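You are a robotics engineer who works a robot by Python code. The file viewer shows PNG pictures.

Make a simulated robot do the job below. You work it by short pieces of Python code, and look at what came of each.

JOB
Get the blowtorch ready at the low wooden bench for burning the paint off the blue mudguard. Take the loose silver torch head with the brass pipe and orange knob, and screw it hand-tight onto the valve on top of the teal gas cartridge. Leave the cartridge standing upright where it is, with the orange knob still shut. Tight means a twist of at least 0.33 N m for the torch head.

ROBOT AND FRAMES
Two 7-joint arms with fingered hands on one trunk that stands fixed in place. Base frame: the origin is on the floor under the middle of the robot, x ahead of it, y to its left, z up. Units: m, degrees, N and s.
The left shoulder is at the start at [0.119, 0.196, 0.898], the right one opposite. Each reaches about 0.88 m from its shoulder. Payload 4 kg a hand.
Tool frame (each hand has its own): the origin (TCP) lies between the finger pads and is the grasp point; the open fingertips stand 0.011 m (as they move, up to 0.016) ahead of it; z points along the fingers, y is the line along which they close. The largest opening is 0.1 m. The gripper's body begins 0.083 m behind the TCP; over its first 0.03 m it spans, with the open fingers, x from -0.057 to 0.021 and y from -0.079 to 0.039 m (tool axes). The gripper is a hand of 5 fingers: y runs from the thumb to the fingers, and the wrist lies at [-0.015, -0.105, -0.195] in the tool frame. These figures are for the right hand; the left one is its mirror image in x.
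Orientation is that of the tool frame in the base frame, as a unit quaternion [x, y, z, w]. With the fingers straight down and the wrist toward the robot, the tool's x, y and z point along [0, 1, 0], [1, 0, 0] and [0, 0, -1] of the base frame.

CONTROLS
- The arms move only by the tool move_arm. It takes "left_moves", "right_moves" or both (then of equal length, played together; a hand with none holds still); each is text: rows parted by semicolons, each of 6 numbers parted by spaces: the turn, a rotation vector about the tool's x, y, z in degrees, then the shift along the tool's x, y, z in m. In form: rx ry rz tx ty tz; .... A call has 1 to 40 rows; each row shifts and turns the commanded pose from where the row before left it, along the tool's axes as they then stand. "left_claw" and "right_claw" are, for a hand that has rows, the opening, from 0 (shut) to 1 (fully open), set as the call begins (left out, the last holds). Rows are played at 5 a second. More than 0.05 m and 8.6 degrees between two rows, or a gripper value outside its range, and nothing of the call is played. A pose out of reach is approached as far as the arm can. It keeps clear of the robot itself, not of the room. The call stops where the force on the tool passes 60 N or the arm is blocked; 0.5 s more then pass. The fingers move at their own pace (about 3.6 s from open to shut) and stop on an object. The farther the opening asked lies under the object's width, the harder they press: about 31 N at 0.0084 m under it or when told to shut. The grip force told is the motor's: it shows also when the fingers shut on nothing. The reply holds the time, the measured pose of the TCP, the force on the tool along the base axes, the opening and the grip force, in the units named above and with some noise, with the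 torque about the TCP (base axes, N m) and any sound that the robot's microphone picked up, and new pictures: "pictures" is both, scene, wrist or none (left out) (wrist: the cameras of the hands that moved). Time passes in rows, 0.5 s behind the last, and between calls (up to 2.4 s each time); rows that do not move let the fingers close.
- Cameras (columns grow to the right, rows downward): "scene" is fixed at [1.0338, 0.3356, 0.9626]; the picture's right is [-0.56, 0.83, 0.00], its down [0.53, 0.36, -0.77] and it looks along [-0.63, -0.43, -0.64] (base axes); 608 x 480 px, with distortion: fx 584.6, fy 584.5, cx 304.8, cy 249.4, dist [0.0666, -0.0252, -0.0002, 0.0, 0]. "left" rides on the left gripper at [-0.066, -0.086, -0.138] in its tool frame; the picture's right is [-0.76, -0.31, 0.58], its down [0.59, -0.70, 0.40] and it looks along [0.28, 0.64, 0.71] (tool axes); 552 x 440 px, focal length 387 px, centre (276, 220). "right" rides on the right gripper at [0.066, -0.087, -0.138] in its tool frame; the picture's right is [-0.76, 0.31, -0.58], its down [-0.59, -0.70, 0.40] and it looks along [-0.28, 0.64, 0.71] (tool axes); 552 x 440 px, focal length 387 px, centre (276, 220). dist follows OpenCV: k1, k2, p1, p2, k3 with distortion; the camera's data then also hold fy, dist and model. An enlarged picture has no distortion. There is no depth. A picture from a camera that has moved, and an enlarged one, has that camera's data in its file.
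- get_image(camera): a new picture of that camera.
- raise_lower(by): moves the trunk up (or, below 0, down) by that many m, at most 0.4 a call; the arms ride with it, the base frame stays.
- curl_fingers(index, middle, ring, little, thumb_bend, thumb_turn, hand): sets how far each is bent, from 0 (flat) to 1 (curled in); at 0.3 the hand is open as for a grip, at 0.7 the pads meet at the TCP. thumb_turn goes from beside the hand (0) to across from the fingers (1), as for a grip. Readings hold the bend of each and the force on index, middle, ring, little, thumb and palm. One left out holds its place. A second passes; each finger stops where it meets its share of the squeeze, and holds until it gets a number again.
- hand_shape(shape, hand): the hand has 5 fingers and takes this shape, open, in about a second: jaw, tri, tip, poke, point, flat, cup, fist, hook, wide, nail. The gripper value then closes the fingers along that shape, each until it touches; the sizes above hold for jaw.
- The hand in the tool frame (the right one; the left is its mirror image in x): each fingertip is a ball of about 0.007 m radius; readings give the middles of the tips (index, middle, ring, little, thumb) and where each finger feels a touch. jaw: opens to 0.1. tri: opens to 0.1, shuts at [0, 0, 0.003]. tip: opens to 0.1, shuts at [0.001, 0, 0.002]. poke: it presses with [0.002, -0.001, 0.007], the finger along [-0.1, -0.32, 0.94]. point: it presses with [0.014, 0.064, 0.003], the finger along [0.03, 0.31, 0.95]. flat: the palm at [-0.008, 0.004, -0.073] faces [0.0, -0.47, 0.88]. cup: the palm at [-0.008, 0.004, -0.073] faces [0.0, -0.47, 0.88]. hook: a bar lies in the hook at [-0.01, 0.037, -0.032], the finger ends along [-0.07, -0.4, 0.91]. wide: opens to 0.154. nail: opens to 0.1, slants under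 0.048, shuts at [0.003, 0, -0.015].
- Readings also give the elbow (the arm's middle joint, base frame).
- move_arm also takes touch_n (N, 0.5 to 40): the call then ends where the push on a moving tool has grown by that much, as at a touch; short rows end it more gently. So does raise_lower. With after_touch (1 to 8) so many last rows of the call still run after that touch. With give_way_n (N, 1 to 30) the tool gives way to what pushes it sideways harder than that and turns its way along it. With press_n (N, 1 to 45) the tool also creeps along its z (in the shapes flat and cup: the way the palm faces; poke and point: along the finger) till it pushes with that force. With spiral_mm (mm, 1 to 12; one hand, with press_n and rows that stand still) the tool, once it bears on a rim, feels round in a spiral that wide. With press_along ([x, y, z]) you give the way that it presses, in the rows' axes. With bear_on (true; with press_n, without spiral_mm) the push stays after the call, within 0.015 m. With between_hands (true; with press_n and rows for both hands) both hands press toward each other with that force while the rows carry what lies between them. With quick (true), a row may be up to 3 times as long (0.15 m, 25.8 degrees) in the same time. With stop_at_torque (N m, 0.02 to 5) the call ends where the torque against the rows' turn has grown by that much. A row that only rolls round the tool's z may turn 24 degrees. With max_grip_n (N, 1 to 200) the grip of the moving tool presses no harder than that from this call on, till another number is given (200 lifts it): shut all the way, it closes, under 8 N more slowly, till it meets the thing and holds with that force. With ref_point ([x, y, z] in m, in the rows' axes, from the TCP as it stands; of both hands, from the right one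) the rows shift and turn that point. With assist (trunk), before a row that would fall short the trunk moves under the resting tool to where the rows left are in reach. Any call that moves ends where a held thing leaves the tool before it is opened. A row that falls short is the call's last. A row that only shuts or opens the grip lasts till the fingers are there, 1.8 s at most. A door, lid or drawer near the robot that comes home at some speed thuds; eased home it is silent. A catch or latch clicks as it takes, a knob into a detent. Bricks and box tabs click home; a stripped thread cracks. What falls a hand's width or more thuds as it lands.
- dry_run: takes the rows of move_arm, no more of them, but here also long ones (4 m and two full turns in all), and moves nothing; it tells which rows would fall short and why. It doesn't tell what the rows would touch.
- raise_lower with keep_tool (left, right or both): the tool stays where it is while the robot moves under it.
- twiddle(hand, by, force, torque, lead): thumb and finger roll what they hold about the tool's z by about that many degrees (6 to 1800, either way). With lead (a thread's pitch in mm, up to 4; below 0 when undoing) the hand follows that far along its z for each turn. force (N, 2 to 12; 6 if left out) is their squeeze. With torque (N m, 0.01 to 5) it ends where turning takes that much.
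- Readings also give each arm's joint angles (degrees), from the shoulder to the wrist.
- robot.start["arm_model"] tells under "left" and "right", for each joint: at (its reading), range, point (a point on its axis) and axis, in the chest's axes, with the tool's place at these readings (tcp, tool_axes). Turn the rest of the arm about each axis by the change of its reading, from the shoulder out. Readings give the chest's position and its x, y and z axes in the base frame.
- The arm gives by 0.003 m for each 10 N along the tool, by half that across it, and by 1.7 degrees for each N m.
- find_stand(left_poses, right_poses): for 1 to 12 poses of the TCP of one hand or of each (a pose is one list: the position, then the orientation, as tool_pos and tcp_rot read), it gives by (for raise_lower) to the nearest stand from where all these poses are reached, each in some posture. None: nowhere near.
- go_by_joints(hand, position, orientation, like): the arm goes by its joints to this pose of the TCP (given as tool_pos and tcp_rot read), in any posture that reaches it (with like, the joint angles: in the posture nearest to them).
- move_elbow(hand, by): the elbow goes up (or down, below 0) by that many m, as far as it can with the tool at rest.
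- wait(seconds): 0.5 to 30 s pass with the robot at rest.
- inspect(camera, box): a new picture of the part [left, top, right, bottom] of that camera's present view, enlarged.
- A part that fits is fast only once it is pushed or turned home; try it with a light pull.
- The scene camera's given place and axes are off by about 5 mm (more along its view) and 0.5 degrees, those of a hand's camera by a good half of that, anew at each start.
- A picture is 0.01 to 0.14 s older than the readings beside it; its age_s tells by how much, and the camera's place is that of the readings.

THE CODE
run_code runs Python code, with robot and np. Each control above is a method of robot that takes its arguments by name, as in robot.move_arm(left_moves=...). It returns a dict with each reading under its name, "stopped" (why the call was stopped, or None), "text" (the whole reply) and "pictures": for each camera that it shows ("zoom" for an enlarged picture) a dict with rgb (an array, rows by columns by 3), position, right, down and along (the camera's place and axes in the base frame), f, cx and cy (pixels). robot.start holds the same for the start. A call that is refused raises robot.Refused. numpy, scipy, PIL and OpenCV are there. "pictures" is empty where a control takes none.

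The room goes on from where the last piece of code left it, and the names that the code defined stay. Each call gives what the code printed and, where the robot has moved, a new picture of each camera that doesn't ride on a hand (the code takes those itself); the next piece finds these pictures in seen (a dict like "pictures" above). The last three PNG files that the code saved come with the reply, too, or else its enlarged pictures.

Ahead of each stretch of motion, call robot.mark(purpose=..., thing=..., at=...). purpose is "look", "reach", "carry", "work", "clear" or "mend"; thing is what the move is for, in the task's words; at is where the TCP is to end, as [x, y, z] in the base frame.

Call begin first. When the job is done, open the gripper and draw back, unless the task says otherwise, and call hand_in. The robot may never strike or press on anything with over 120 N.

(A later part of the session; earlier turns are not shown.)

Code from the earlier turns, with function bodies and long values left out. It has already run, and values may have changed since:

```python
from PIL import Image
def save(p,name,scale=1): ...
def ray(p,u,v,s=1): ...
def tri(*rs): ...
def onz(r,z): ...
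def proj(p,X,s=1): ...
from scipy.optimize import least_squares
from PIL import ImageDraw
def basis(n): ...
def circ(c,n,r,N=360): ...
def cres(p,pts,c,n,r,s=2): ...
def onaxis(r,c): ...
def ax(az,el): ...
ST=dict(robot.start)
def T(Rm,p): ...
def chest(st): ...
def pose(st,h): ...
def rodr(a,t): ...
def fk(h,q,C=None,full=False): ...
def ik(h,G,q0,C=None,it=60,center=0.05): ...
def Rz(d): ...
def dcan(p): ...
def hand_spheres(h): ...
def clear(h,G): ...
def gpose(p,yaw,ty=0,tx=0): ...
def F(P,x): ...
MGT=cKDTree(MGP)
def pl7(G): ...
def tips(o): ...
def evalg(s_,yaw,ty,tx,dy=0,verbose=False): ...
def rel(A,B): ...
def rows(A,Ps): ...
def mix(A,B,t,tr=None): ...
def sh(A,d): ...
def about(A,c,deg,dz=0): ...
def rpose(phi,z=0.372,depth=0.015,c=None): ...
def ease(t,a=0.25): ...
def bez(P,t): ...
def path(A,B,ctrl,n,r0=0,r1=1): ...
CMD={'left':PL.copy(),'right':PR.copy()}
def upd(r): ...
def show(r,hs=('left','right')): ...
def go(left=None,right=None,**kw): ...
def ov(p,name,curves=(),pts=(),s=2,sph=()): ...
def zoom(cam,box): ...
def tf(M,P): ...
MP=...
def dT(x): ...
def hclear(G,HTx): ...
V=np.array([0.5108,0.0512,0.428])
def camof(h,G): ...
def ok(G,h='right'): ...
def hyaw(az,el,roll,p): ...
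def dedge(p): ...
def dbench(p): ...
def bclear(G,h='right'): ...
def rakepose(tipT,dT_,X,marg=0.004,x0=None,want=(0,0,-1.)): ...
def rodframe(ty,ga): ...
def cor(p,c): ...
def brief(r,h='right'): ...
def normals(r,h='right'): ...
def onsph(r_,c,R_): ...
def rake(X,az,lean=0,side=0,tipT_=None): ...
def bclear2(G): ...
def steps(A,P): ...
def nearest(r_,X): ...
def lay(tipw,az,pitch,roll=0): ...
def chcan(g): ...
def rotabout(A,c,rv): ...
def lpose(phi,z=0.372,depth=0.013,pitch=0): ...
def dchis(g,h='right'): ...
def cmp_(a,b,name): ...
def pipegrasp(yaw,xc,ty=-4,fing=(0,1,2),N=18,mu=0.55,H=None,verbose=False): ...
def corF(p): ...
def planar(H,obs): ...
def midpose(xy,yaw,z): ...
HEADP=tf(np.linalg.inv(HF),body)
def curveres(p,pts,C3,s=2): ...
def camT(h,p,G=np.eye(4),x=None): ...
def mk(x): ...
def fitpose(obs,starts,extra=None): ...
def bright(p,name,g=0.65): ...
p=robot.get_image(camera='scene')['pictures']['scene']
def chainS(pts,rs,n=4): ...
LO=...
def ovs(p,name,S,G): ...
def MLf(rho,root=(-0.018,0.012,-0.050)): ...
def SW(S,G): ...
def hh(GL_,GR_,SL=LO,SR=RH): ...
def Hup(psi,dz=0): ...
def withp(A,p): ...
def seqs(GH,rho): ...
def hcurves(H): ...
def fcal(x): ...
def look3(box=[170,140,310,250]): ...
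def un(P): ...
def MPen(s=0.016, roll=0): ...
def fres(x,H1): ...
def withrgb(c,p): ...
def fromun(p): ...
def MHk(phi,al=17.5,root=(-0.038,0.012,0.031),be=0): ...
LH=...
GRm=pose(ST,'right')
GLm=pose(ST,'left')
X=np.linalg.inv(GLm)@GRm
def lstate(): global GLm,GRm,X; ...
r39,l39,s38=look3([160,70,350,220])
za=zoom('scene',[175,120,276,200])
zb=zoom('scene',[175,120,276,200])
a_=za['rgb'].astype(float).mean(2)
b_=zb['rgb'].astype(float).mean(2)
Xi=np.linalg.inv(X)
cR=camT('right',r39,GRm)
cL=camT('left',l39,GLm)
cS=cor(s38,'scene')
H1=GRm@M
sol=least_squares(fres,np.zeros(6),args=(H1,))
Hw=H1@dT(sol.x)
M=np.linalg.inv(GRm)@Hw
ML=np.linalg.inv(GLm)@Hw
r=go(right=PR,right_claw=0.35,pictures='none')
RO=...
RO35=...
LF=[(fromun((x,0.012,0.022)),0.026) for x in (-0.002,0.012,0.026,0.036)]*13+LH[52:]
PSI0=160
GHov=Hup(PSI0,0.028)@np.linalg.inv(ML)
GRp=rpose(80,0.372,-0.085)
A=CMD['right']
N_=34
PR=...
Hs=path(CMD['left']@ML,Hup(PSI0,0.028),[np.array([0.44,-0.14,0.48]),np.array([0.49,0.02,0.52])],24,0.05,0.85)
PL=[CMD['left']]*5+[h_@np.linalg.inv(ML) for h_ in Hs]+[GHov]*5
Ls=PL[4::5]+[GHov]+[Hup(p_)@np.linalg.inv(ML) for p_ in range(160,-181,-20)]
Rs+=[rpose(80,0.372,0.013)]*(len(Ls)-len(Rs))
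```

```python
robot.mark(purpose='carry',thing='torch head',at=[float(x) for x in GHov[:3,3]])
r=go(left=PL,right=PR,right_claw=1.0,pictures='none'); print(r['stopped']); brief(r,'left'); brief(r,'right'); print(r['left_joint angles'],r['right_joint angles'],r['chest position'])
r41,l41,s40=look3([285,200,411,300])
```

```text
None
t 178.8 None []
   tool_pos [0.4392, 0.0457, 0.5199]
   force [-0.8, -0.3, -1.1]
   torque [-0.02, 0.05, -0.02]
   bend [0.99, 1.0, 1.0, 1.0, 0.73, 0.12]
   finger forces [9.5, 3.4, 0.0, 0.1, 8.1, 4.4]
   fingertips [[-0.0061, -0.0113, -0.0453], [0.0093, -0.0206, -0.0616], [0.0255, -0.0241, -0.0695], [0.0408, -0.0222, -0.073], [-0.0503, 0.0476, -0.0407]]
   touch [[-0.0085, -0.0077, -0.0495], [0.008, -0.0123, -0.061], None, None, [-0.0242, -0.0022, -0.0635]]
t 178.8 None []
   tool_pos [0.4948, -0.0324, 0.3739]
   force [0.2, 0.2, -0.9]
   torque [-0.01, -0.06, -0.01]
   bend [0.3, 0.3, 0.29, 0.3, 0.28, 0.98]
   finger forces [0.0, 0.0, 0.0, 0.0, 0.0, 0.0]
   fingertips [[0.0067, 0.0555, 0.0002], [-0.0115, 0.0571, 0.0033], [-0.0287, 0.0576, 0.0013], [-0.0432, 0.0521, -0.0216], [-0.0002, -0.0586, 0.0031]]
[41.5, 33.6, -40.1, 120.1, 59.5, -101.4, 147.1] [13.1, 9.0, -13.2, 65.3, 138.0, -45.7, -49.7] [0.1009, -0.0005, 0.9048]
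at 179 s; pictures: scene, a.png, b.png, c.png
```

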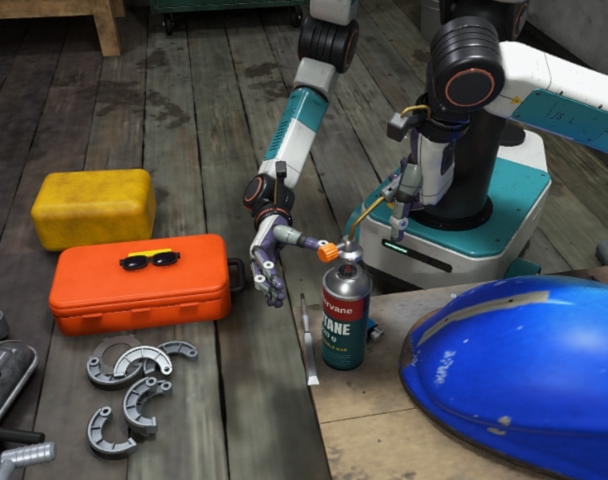

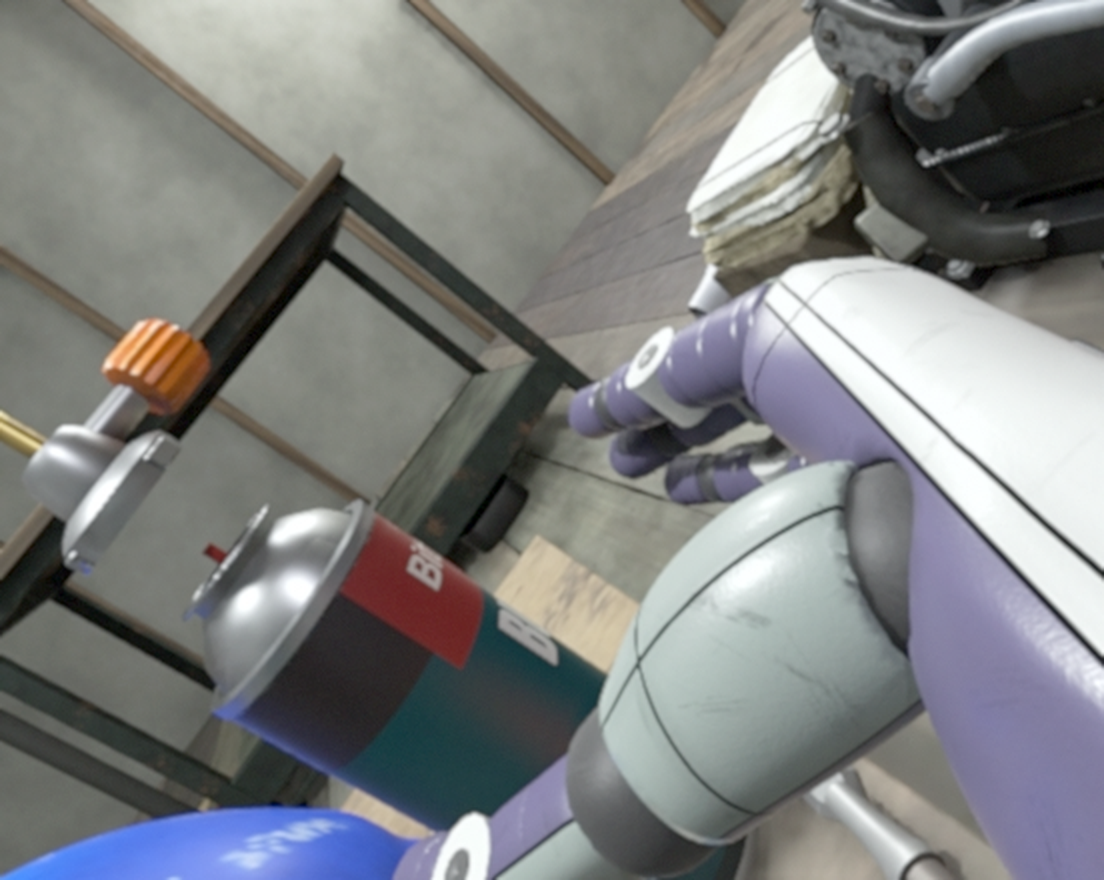

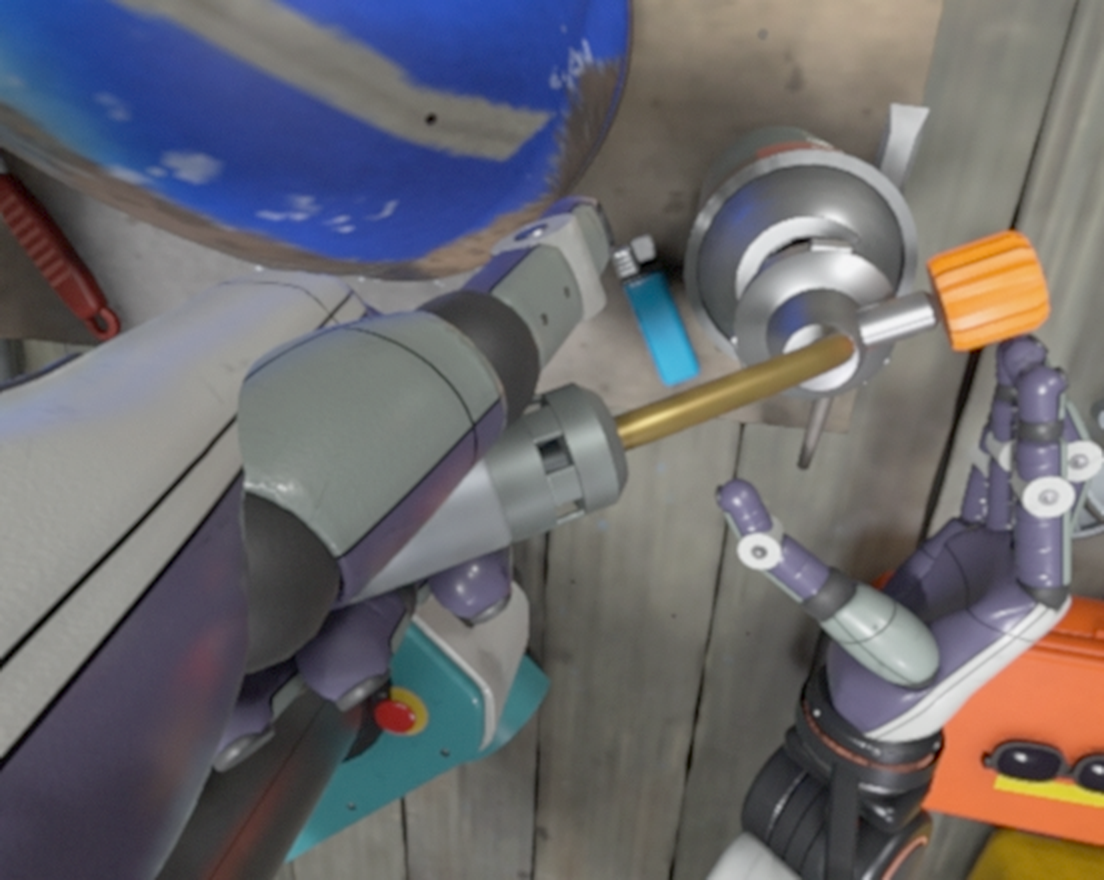

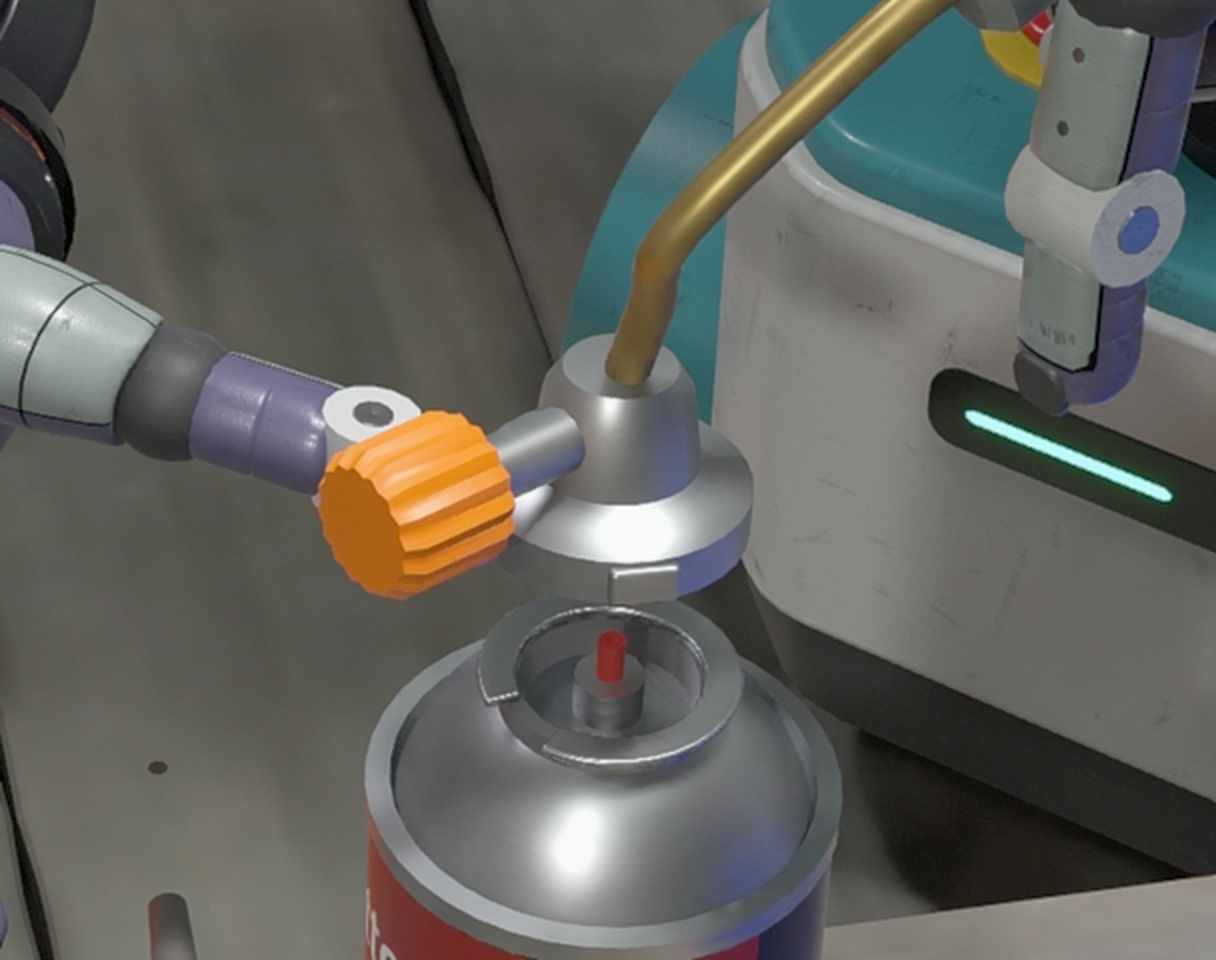

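```python
lstate()
cR=camT('right',r41,GRm); cL=camT('left',l41,GLm); cS=cor(s40,'scene')
print('stem',tri(ray(cR,208,550,2),ray(cS,613,637,2)))
for zz in (0.407,0.410):
    pts=np.array([onz(ray(cL,u,v,2),zz) if False else (lambda o,d:o+d*(zz-o[2])/d[2])(*ray(cL,u,v,2)) for u,v in ((685,266),(801,150),(917,255),(716,185),(885,181),(712,336))])
    f_=least_squares(lambda x:np.hypot(pts[:,0]-x[0],pts[:,1]-x[1])-x[2],[.51,.05,.035]); print(zz,f_.x,f_.fun)
print('V',V,'in right',proj(cR,np.array(V)+[0,0,.0063],2),'in scene',proj(cS,np.array(V)+[0,0,.0063],2))
print('R tips in left cam',proj(cL,tf(GRm,np.array(ST['right_fingertips'])),2),'seen index (1043,387) thumb (738,497)')
print(GRm, CMD['right'])
```

```text
stem (array([0.5111, 0.0498, 0.4373]), [0.0004, 0.0004])
0.407 [0.5121 0.0504 0.0343] [-0.0002 -0.0005  0.0007  0.001  -0.0006 -0.0003]
0.41 [0.5123 0.0511 0.0339] [-0.0002 -0.0005  0.0007  0.0009 -0.0006 -0.0003]
V [0.5108 0.0512 0.428 ] in right [[216.3864 558.063 ]] in scene [[623.3657 653.5209]]
R tips in left cam [[1043.8876  384.1002]
 [1027.4579  357.4532]
 [1015.4865  346.7922]
 [1010.7286  388.9005]
 [ 736.5633  496.6855]] seen index (1043,387) thumb (738,497)
[[-0.004   0.9852  0.1714  0.4948]
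 [ 0.0003 -0.1714  0.9852 -0.0324]
 [ 1.      0.004   0.0003  0.3739]
 [ 0.      0.      0.      1.    ]] [[-0.      0.9848  0.1736  0.496 ]
 [ 0.     -0.1736  0.9848 -0.0325]
 [ 1.      0.      0.      0.372 ]
 [ 0.      0.      0.      1.    ]]
at 179 s; pictures: none, as the robot has not moved
```

```python
V0=np.array(V); V=np.array([0.5115,0.0503,0.430])
GRc=rpose(80,0.372,0.0); GRc[:3,3]=np.array([0.5120,0.0503,0.373])+0.002*GRc[:3,2]
robot.mark(purpose='reach',thing='gas cartridge',at=[float(x) for x in GRc[:3,3]])
r=robot.hand_shape(shape='tri',hand='right'); upd(r); print(r['right_fingertips'])
r=go(right=path(CMD['right'],GRc,[],7),right_claw=0.88,pictures='none'); brief(r,'right')
r42,l42,s41=look3([275,210,426,330])
```

```text
[[0.0078, 0.0556, 0.0], [-0.0093, 0.0565, 0.0045], [-0.024, -0.0147, -0.0365], [-0.0351, -0.0133, -0.0418], [-0.0002, -0.0574, 0.0028]]
t 181.6 None []
   tool_pos [0.512, 0.0518, 0.3761]
   force [0.2, -1.0, 0.3]
   torque [0.01, 0.0, -0.01]
   bend [0.35, 0.34, 0.94, 0.96, 0.35, 0.98]
   finger forces [0.1, 0.1, 0.7, 0.1, 0.0, 0.0]
   fingertips [[0.0077, 0.0503, 0.0016], [-0.009, 0.0511, 0.0038], [-0.024, -0.0175, -0.0416], [-0.0332, -0.016, -0.0473], [0.0008, -0.0521, 0.003]]
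   touch [None, None, [-0.0277, 0.0069, -0.0297], None, None]
at 182 s; pictures: scene, a.png, b.png, c.png
```

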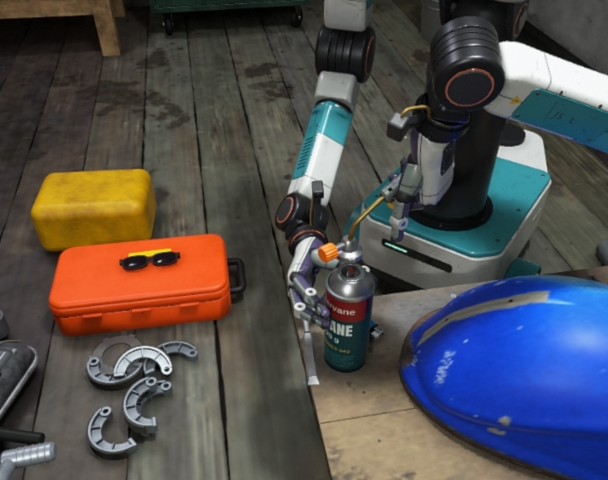

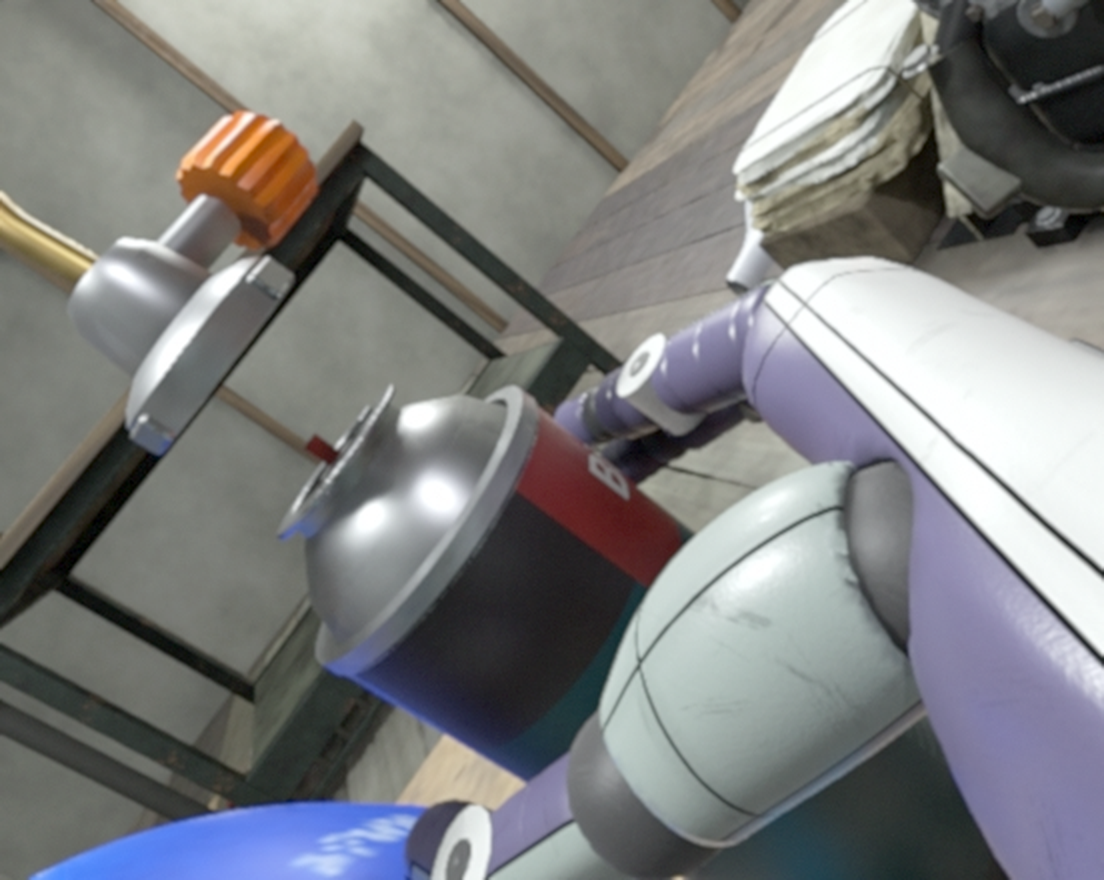

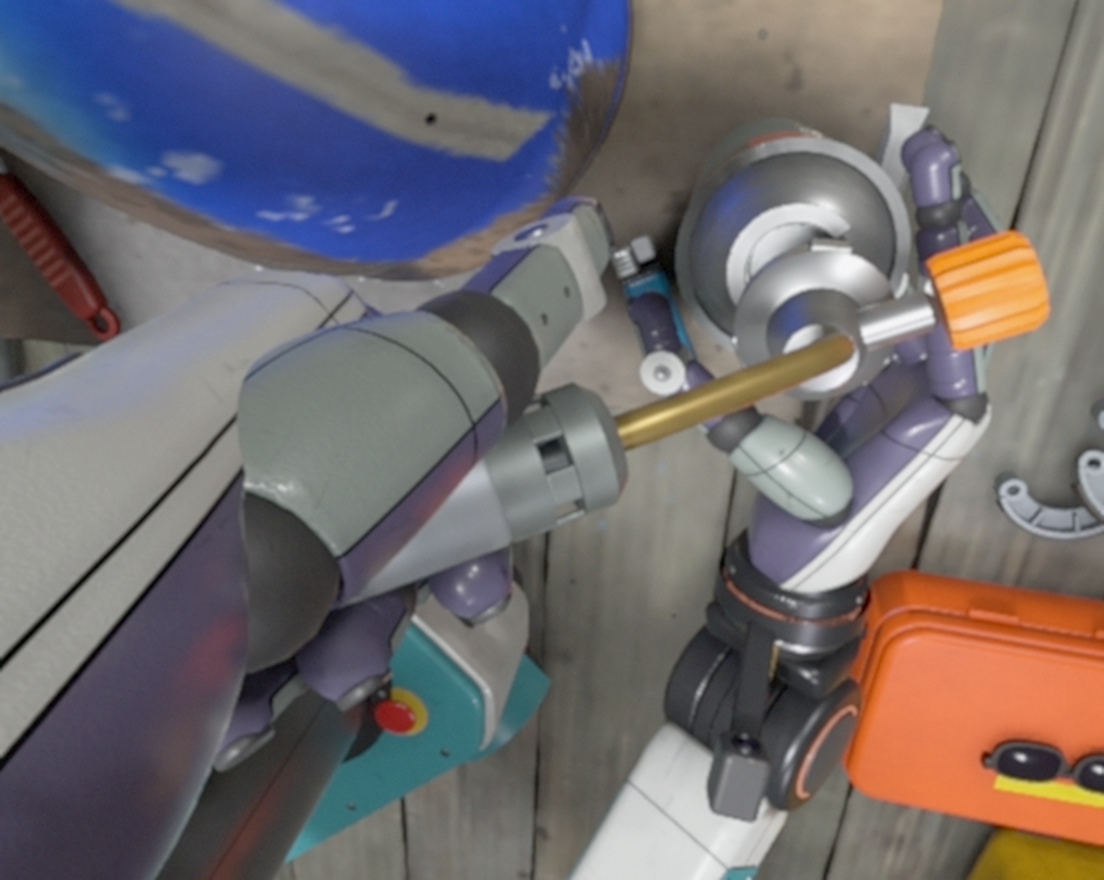

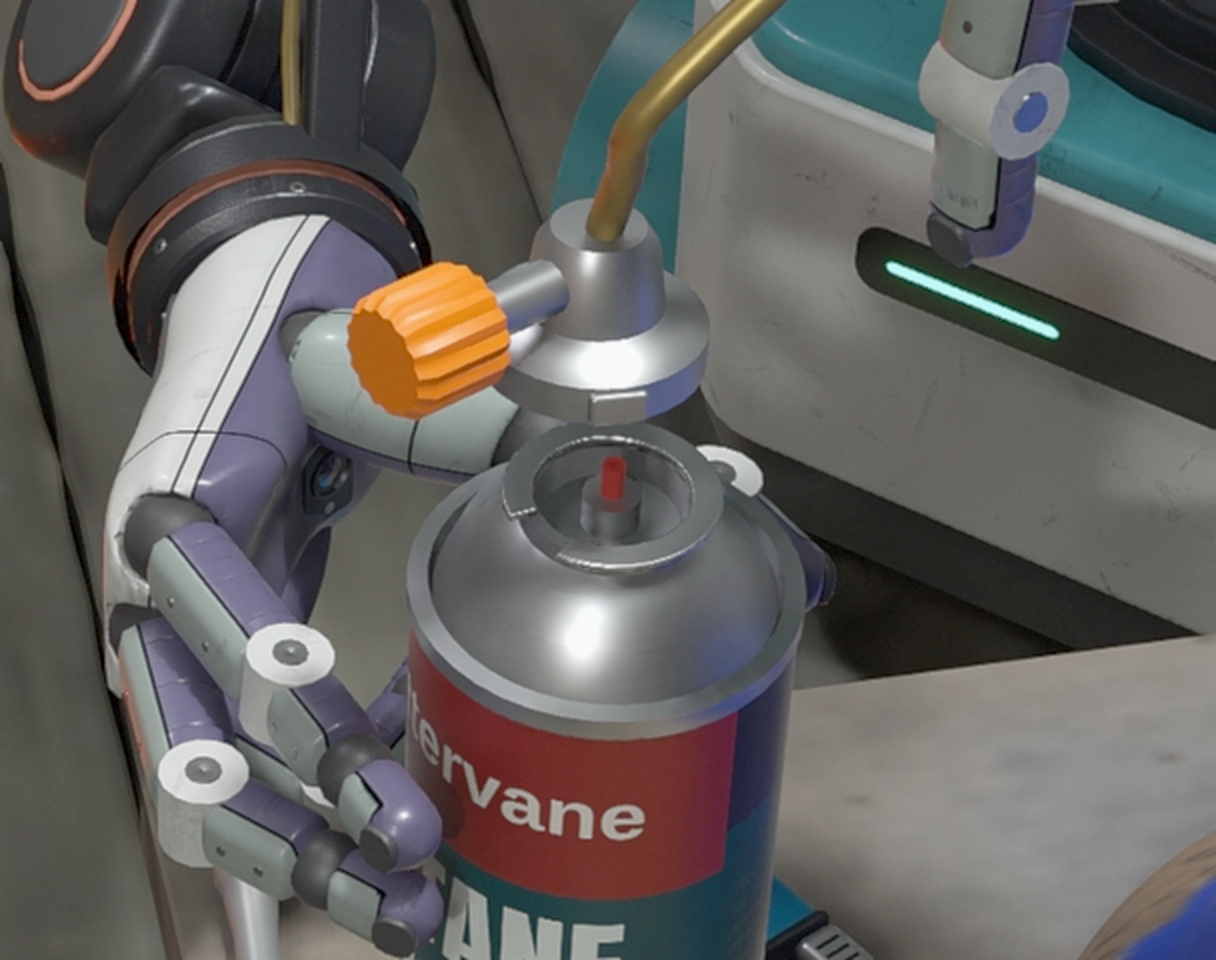

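```python
lstate()
cR=camT('right',r42,GRm); cL=camT('left',l42,GLm); cS=cor(s41,'scene')
st_,e=tri(ray(cR,313,442,2),ray(cS,616,462,2)); print('stem',st_,e,tf(np.linalg.inv(GRm),st_))
def onplane(c,u,v,zz):
    o,d=ray(c,u,v,2); return o+d*(zz-o[2])/d[2]
pts=np.array([onplane(cL,u,v,0.407) for u,v in ((676,255),(793,136),(910,240),(708,173),(877,168),(704,325))])
f_=least_squares(lambda x:np.hypot(pts[:,0]-x[0],pts[:,1]-x[1])-x[2],[.51,.05,.035]); print(f_.x,tf(np.linalg.inv(GRm),np.r_[f_.x[:2],0.376]))
sN=robot.get_image(camera='scene')['pictures']['scene']
a_=p['rgb'].astype(float).mean(2)[250:390,290:400]; b_=sN['rgb'].astype(float).mean(2)[250:390,290:400]
Image.fromarray((255*(np.dstack([a_,b_,b_])/255)**0.65).astype('uint8')).resize((770,980),Image.BICUBIC).save('a.png')
zb=zoom('scene',[275,255,427,375]); bright(zb,'b.png')
```

```text
stem [0.5126 0.0547 0.4381] [0.0002, 0.0002] [[0.062  0.0004 0.003 ]]
[0.5124 0.0549 0.0344] [[-0.0001 -0.0001  0.0031]]
at 182 s; pictures: a.png, b.png
```

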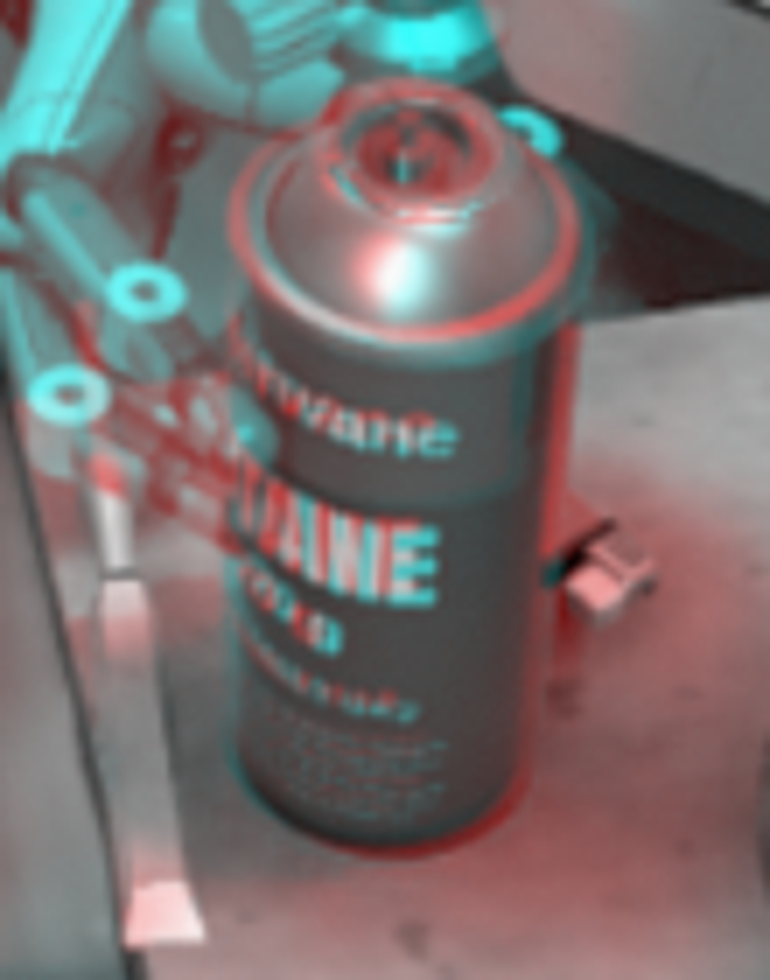

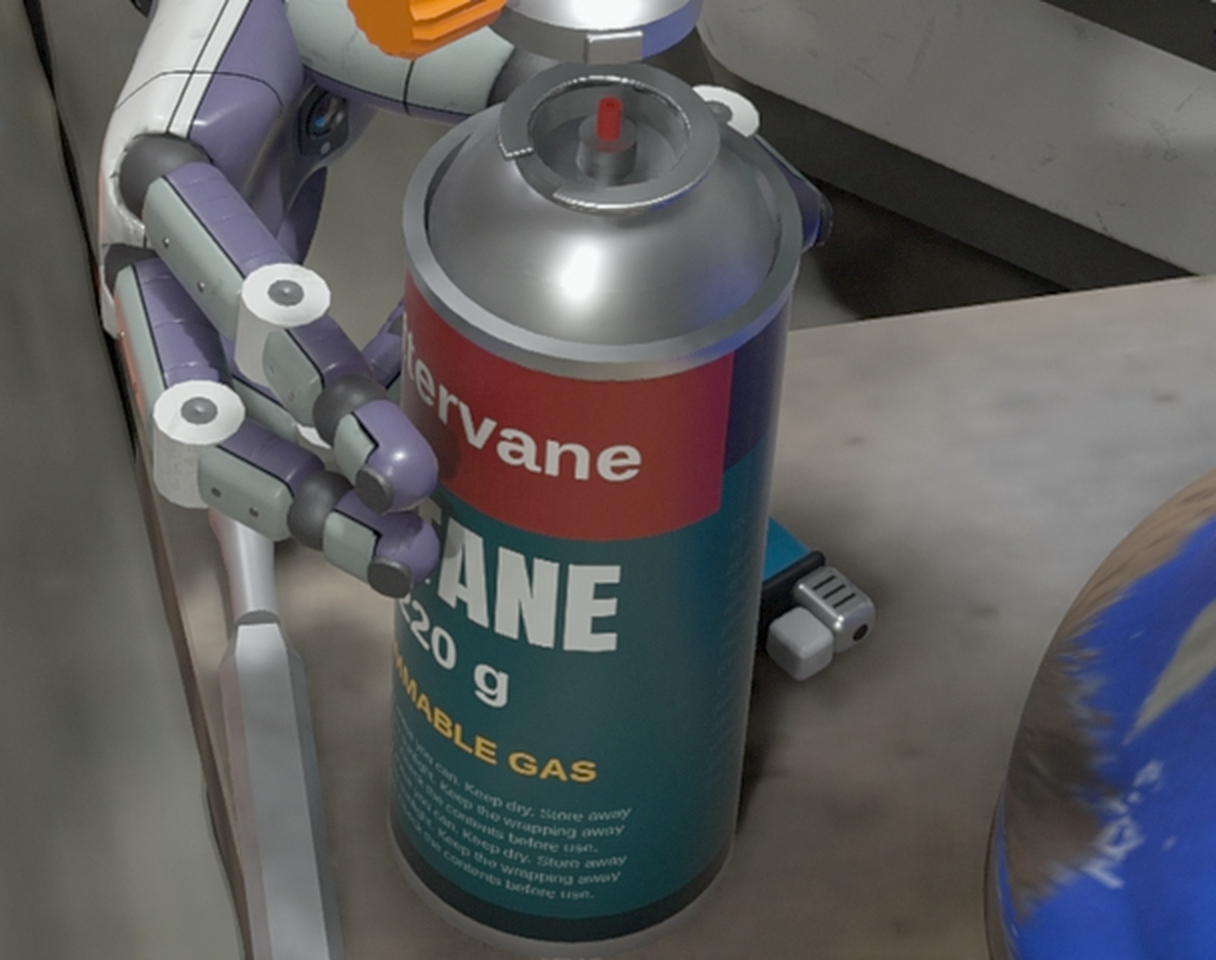

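```python
r=go(right=[CMD['right']]*7,right_claw=0.0,max_grip_n=28,pictures='none'); print(r['stopped']); brief(r,'right'); print(r['right_opening'],r['right_grip_force'])
def look4():
    a=zoom('right',[20,60,290,275]); b=zoom('left',[320,55,500,198]); c=zoom('scene',[298,222,399,302])
    bright(a,'a.png',0.8); bright(b,'b.png',0.8); bright(c,'c.png',0.65); return a,b,c
r43,l43,s42=look4()
```

```text
None
t 184.4 None []
   tool_pos [0.5119, 0.0517, 0.3761]
   force [0.0, -0.2, 0.5]
   mean force [0.13, -0.45, -0.02]
   torque [-0.06, 0.02, 0.05]
   bend [0.45, 0.46, 1.0, 1.0, 0.47, 0.99]
   finger forces [14.1, 14.6, 0.0, 0.0, 28.6, 0.0]
   fingertips [[0.0086, 0.0381, 0.0038], [-0.009, 0.0371, 0.0036], [-0.0221, -0.0199, -0.0538], [-0.0315, -0.0174, -0.0618], [0.0001, -0.0384, 0.0035]]
   touch [[0.0089, 0.0327, 0.0004], [-0.0092, 0.0334, 0.0038], None, None, [0.0004, -0.0333, 0.0043]]
0.059 28.0
at 184 s; pictures: scene, a.png, b.png, c.png
```

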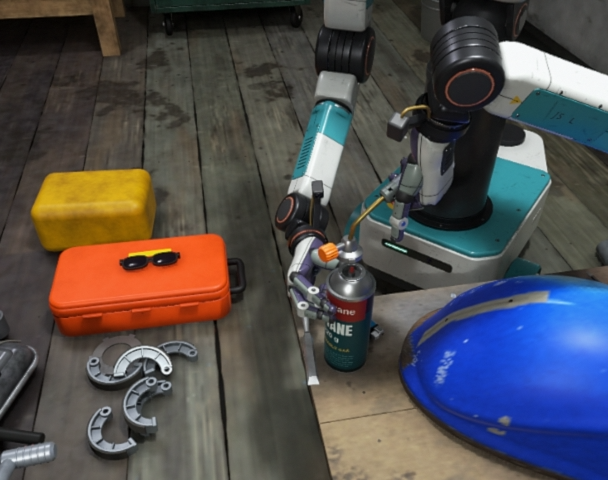

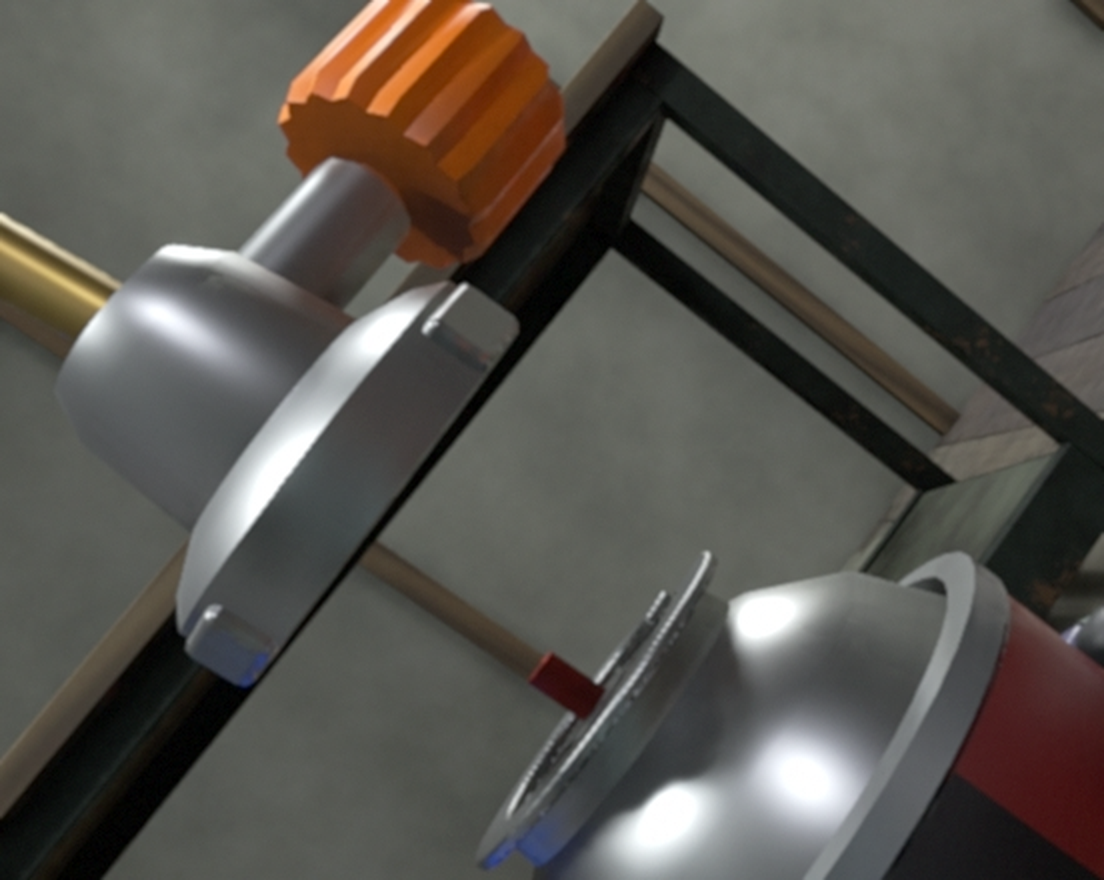

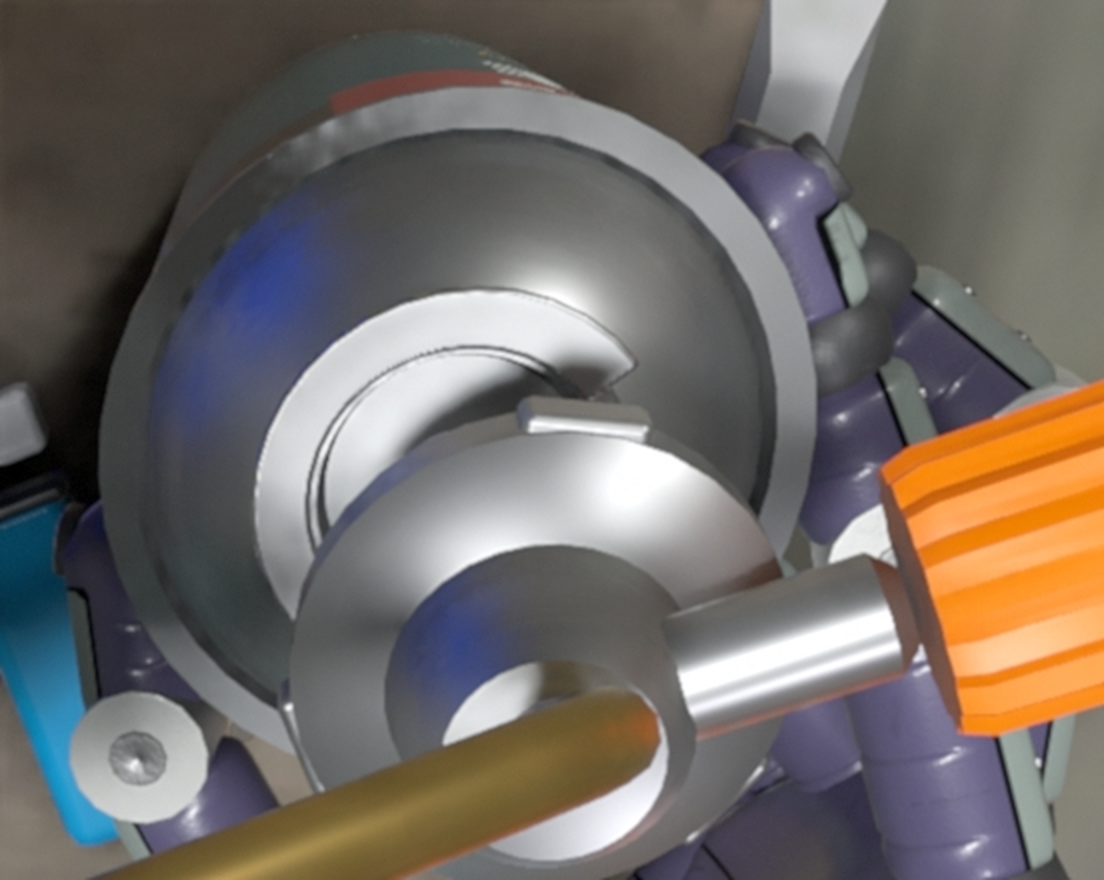

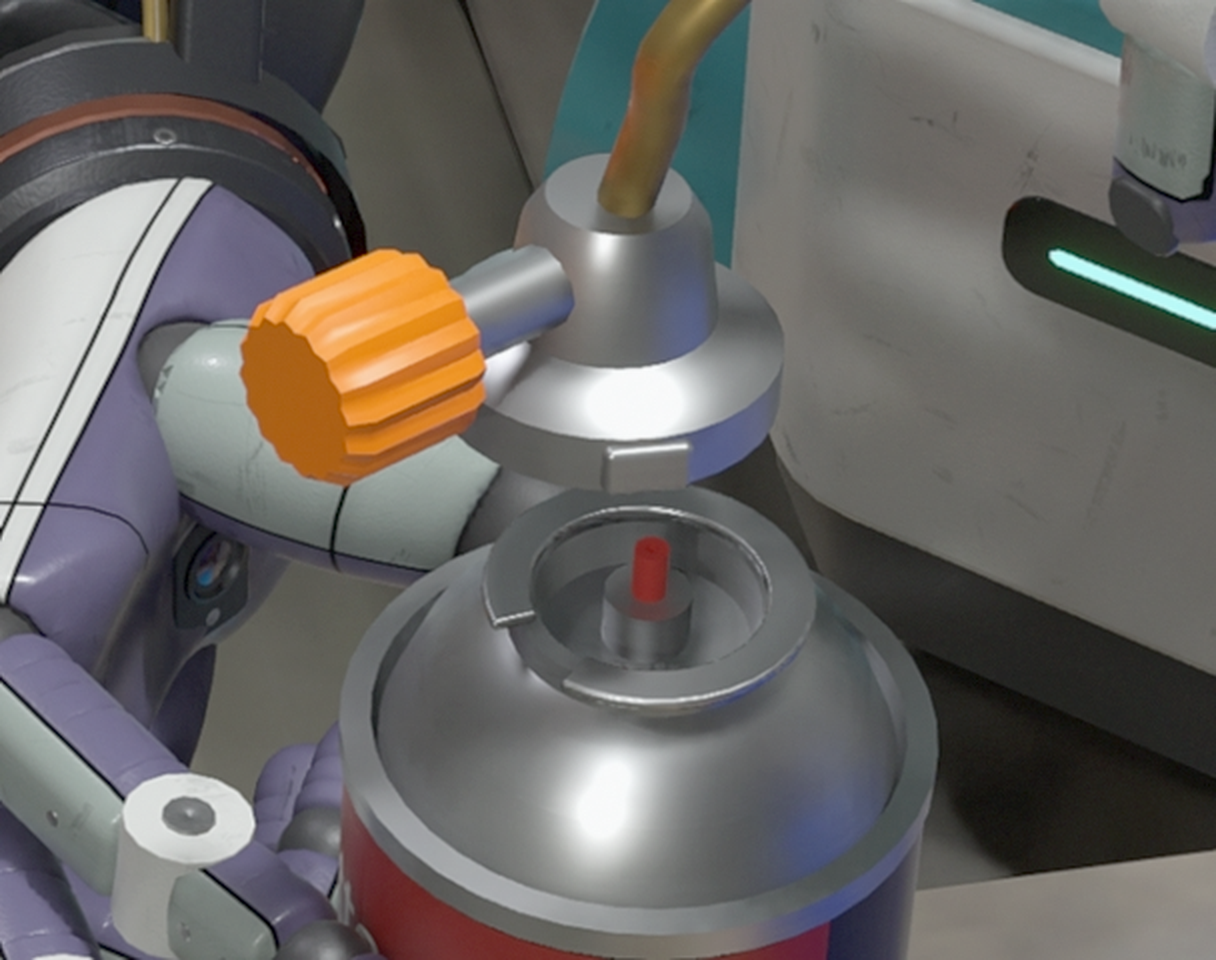

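```python
lstate()
cams={'R':camT('right',r43,GRm),'L':camT('left',l43,GLm),'S':cor(s42,'scene')}
OB={('S','H0'):[(500,463),(550,483),(595,490),(700,480),(740,459),(770,428)],
('S','H1'):[(490,410),(530,429),(580,440),(640,440),(700,428),(750,402),(778,366),(783,340),(770,303),(735,272)],
('S','H2'):[(535,346),(570,361),(620,367),(670,360),(705,340),(718,315)],
('S','H3'):[(546,193),(570,165),(605,155),(560,217),(620,233),(670,223),(692,197),(675,170)],
('S','C0'):[(483,590),(500,540),(550,500),(720,492),(780,528),(815,590),(790,660),(730,694),(660,704),(600,697)],
('S','C1'):[(339,720),(360,645),(420,578),(860,608),(920,680),(938,745),(905,830),(820,892),(700,925),(580,925),(460,885),(380,822)],
('S','C2'):[(653,546)],
('L','H1'):[(291,660),(305,590),(350,522),(420,467),(500,437),(620,440),(700,472),(760,530),(776,730),(740,795),(680,848)],
('L','H2'):[(386,695),(400,632),(450,577),(550,546),(630,563),(680,603),(397,755)],
('L','H3'):[(442,745),(470,692),(540,662),(610,673),(668,755),(640,825),(560,862),(495,846)],
('L','C0'):[(254,510),(275,410),(330,340),(400,302),(480,288),(560,303),(620,340),(270,585)],
('L','C1'):[(98,455),(120,340),(180,235),(280,142),(380,100),(470,86),(580,100),(700,160),(780,260),(816,400),(800,520),(130,600),(200,695)],
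('R','H0'):[(265,680),(330,588),(400,495),(470,400),(515,338)],
('R','H1'):[(182,625),(240,540),(300,460),(370,375),(440,295),(455,283)],
('R','H3'):[(55,392),(85,335),(120,288),(165,245)],
('R','C0'):[(478,862),(708,552),(560,770),(620,690),(680,605),(520,785),(560,728),(620,650),(662,595)],
('R','C1'):[(835,870),(880,800),(930,715),(965,640),(977,580),(958,552)],
('R','C2'):[(541,668)]}
TH=np.linspace(0,2*np.pi,241)
def pj(c,P):
    v=np.atleast_2d(P)-np.ravel(c['position']); z=v@np.ravel(c['along'])
    return 2*np.column_stack([c['cx']+c['f']*(v@np.ravel(c['right']))/z,c['cy']+c['f']*(v@np.ravel(c['down']))/z])
print(pj(cams['S'],V),proj(cams['S'],V,2))
def axv(t):
    a=np.array([t[0],t[1],1.]); return a/np.linalg.norm(a)
def ring3(c,a,r_):
    e1=np.cross([0,1,0],a); e1/=np.linalg.norm(e1); e2=np.cross(a,e1); return c+r_*(np.cos(TH)[:,None]*e1+np.sin(TH)[:,None]*e2)
def sdist(Q,pts):
    out=[]; D=Q[1:]-Q[:-1]; L2=(D**2).sum(1)+1e-12
    for q in pts:
        W=np.array(q)-Q[:-1]; t=np.clip((W*D).sum(1)/L2,0,1); E=W-t[:,None]*D; dd=np.linalg.norm(E,axis=1); i=dd.argmin()
        out.append(dd[i]*np.sign(D[i,0]*E[i,1]-D[i,1]*E[i,0]+1e-12))
    return np.array(out)
SHP=np.array([.0194,.007,.0194,.012,.012,.026,.0085,.0187,-.021,.0343,.0063])
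def circles(x,sp):
    hc,ha,cc,ca=x[:3],axv(x[3:5]),x[5:8],axv(x[8:10])
    return {'H0':(hc,ha,sp[0]),'H1':(hc+sp[1]*ha,ha,sp[2]),'H2':(hc+sp[3]*ha,ha,sp[4]),'H3':(hc+sp[5]*ha,ha,sp[6]),'C0':(cc,ca,sp[7]),'C1':(cc+sp[8]*ca,ca,sp[9]),'C2':(cc+sp[10]*ca,ca,0)}
def jfit(cams,OB,x0,free=True):
    def f(y):
        x=y[:10]; off=dict(zip('RLS',y[10:16].reshape(3,2)*1e4)); sp=y[16:] if free else SHP; cs=circles(x,sp); out=[]
        for (cn,k),pts in OB.items():
            c,a,r_=cs[k]
            out.append((pj(cams[cn],c)[0]+off[cn]-np.array(pts[0])) if r_==0 else sdist(pj(cams[cn],ring3(c,a,r_))+off[cn],pts))
        out.append(y[10:16]*1e4/6); out.append(x[8:10]/0.008)
        if free: out.append((sp-SHP)/0.002)
        return np.concatenate(out)
    y0=np.r_[x0,np.zeros(6),SHP] if free else np.r_[x0,np.zeros(6)]
    s=least_squares(f,y0,x_scale=1e-3,loss='soft_l1',f_scale=2); return s
H_=GLm@ML
s=jfit(cams,OB,np.r_[H_[:3,3],0,0,0.5126,0.0547,0.431,0,0]); y=s.x
print('head',y[:3],np.degrees(y[3:5]),'can',y[5:8],np.degrees(y[8:10]),'off',y[10:16]*1e4,'shape',y[16:]); print(np.abs(s.fun).mean(),s.fun.round(0)); print('pred',H_[:3,3],H_[:3,2])
def ovfit(cams,pics,y,sp):
    off=dict(zip('RLS',y[10:16].reshape(3,2)*1e4))
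    for cn,pic,nm in zip('RLS',pics,('a.png','b.png','c.png')):
        im=Image.fromarray((255*(pic['rgb']/255.)**0.7).astype('uint8')).resize((pic['rgb'].shape[1]*2,pic['rgb'].shape[0]*2),Image.BICUBIC); d=ImageDraw.Draw(im)
        for k,(c,a,r_) in circles(y[:10],sp).items():
            d.line([tuple(q) for q in pj(cams[cn],ring3(c,a,r_ or 0.002))+off[cn]],fill=(0,255,0) if k[0]=='H' else (255,255,0))
        im.save(nm)
ovfit(cams,(r43,l43,s42),y,y[16:])
```

```text
[[608.3336 581.5404]] [[608.8336 582.0404]]
head [0.5092 0.0458 0.4577] [-3.9114 -1.7416] can [0.5096 0.0533 0.4318] [-0.0868  0.697 ] off [ -8.8957  -4.2685   2.2473 -28.2606   8.1779  17.6345] shape [ 0.0193  0.0069  0.0196  0.0114  0.012   0.0262  0.0081  0.0189 -0.021   0.0344  0.0062]
1.5702456283854962 [-2. -0. -0.  1. -0. -0.  1.  2.  2. -1. -2. -3. -4. -2.  1.  1. -0.  0. -0.  0.  0. -1. -2. -5. -3.  0. -2. -2.  0. -0. -1. -4. -4.  1. -0. -0.  3.  2.  2.
  3. -0. -2.  1. -3. -2.  1. -3. -9. -8. -3. -1.  0. -1.  1. -2.  2.  1.  1.  2. -1. -0. -1. -3.  2.  4. -3. -0. -0. -1.  0.  3.  1. -0.  4.  1. -1.  0.  2.
  0. -5. -4. -0.  2. -0. -0.  1.  2. -2.  2.  1. -0.  3.  1. -0. -2. -1. -1.  0.  5.  3.  5. -9. -1.  1.  2. -1. -3.  0.  0.  2.  1.  1. -6.  1. -0. -2. -1.
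  1. -1. -2. -2. -1. -0. -1.  2.  3.  1.  2.  2. -1.  5. -1. -0. -1. -1.  0. -5.  1.  3. -0.  2. -0. -0.  0. -0.  0.  0. -0.  0. -0.  0. -0.]
pred [0.5098 0.0484 0.458 ] [-0.0029  0.0057  1.    ]
at 184 s; pictures: a.png, b.png, c.png
```

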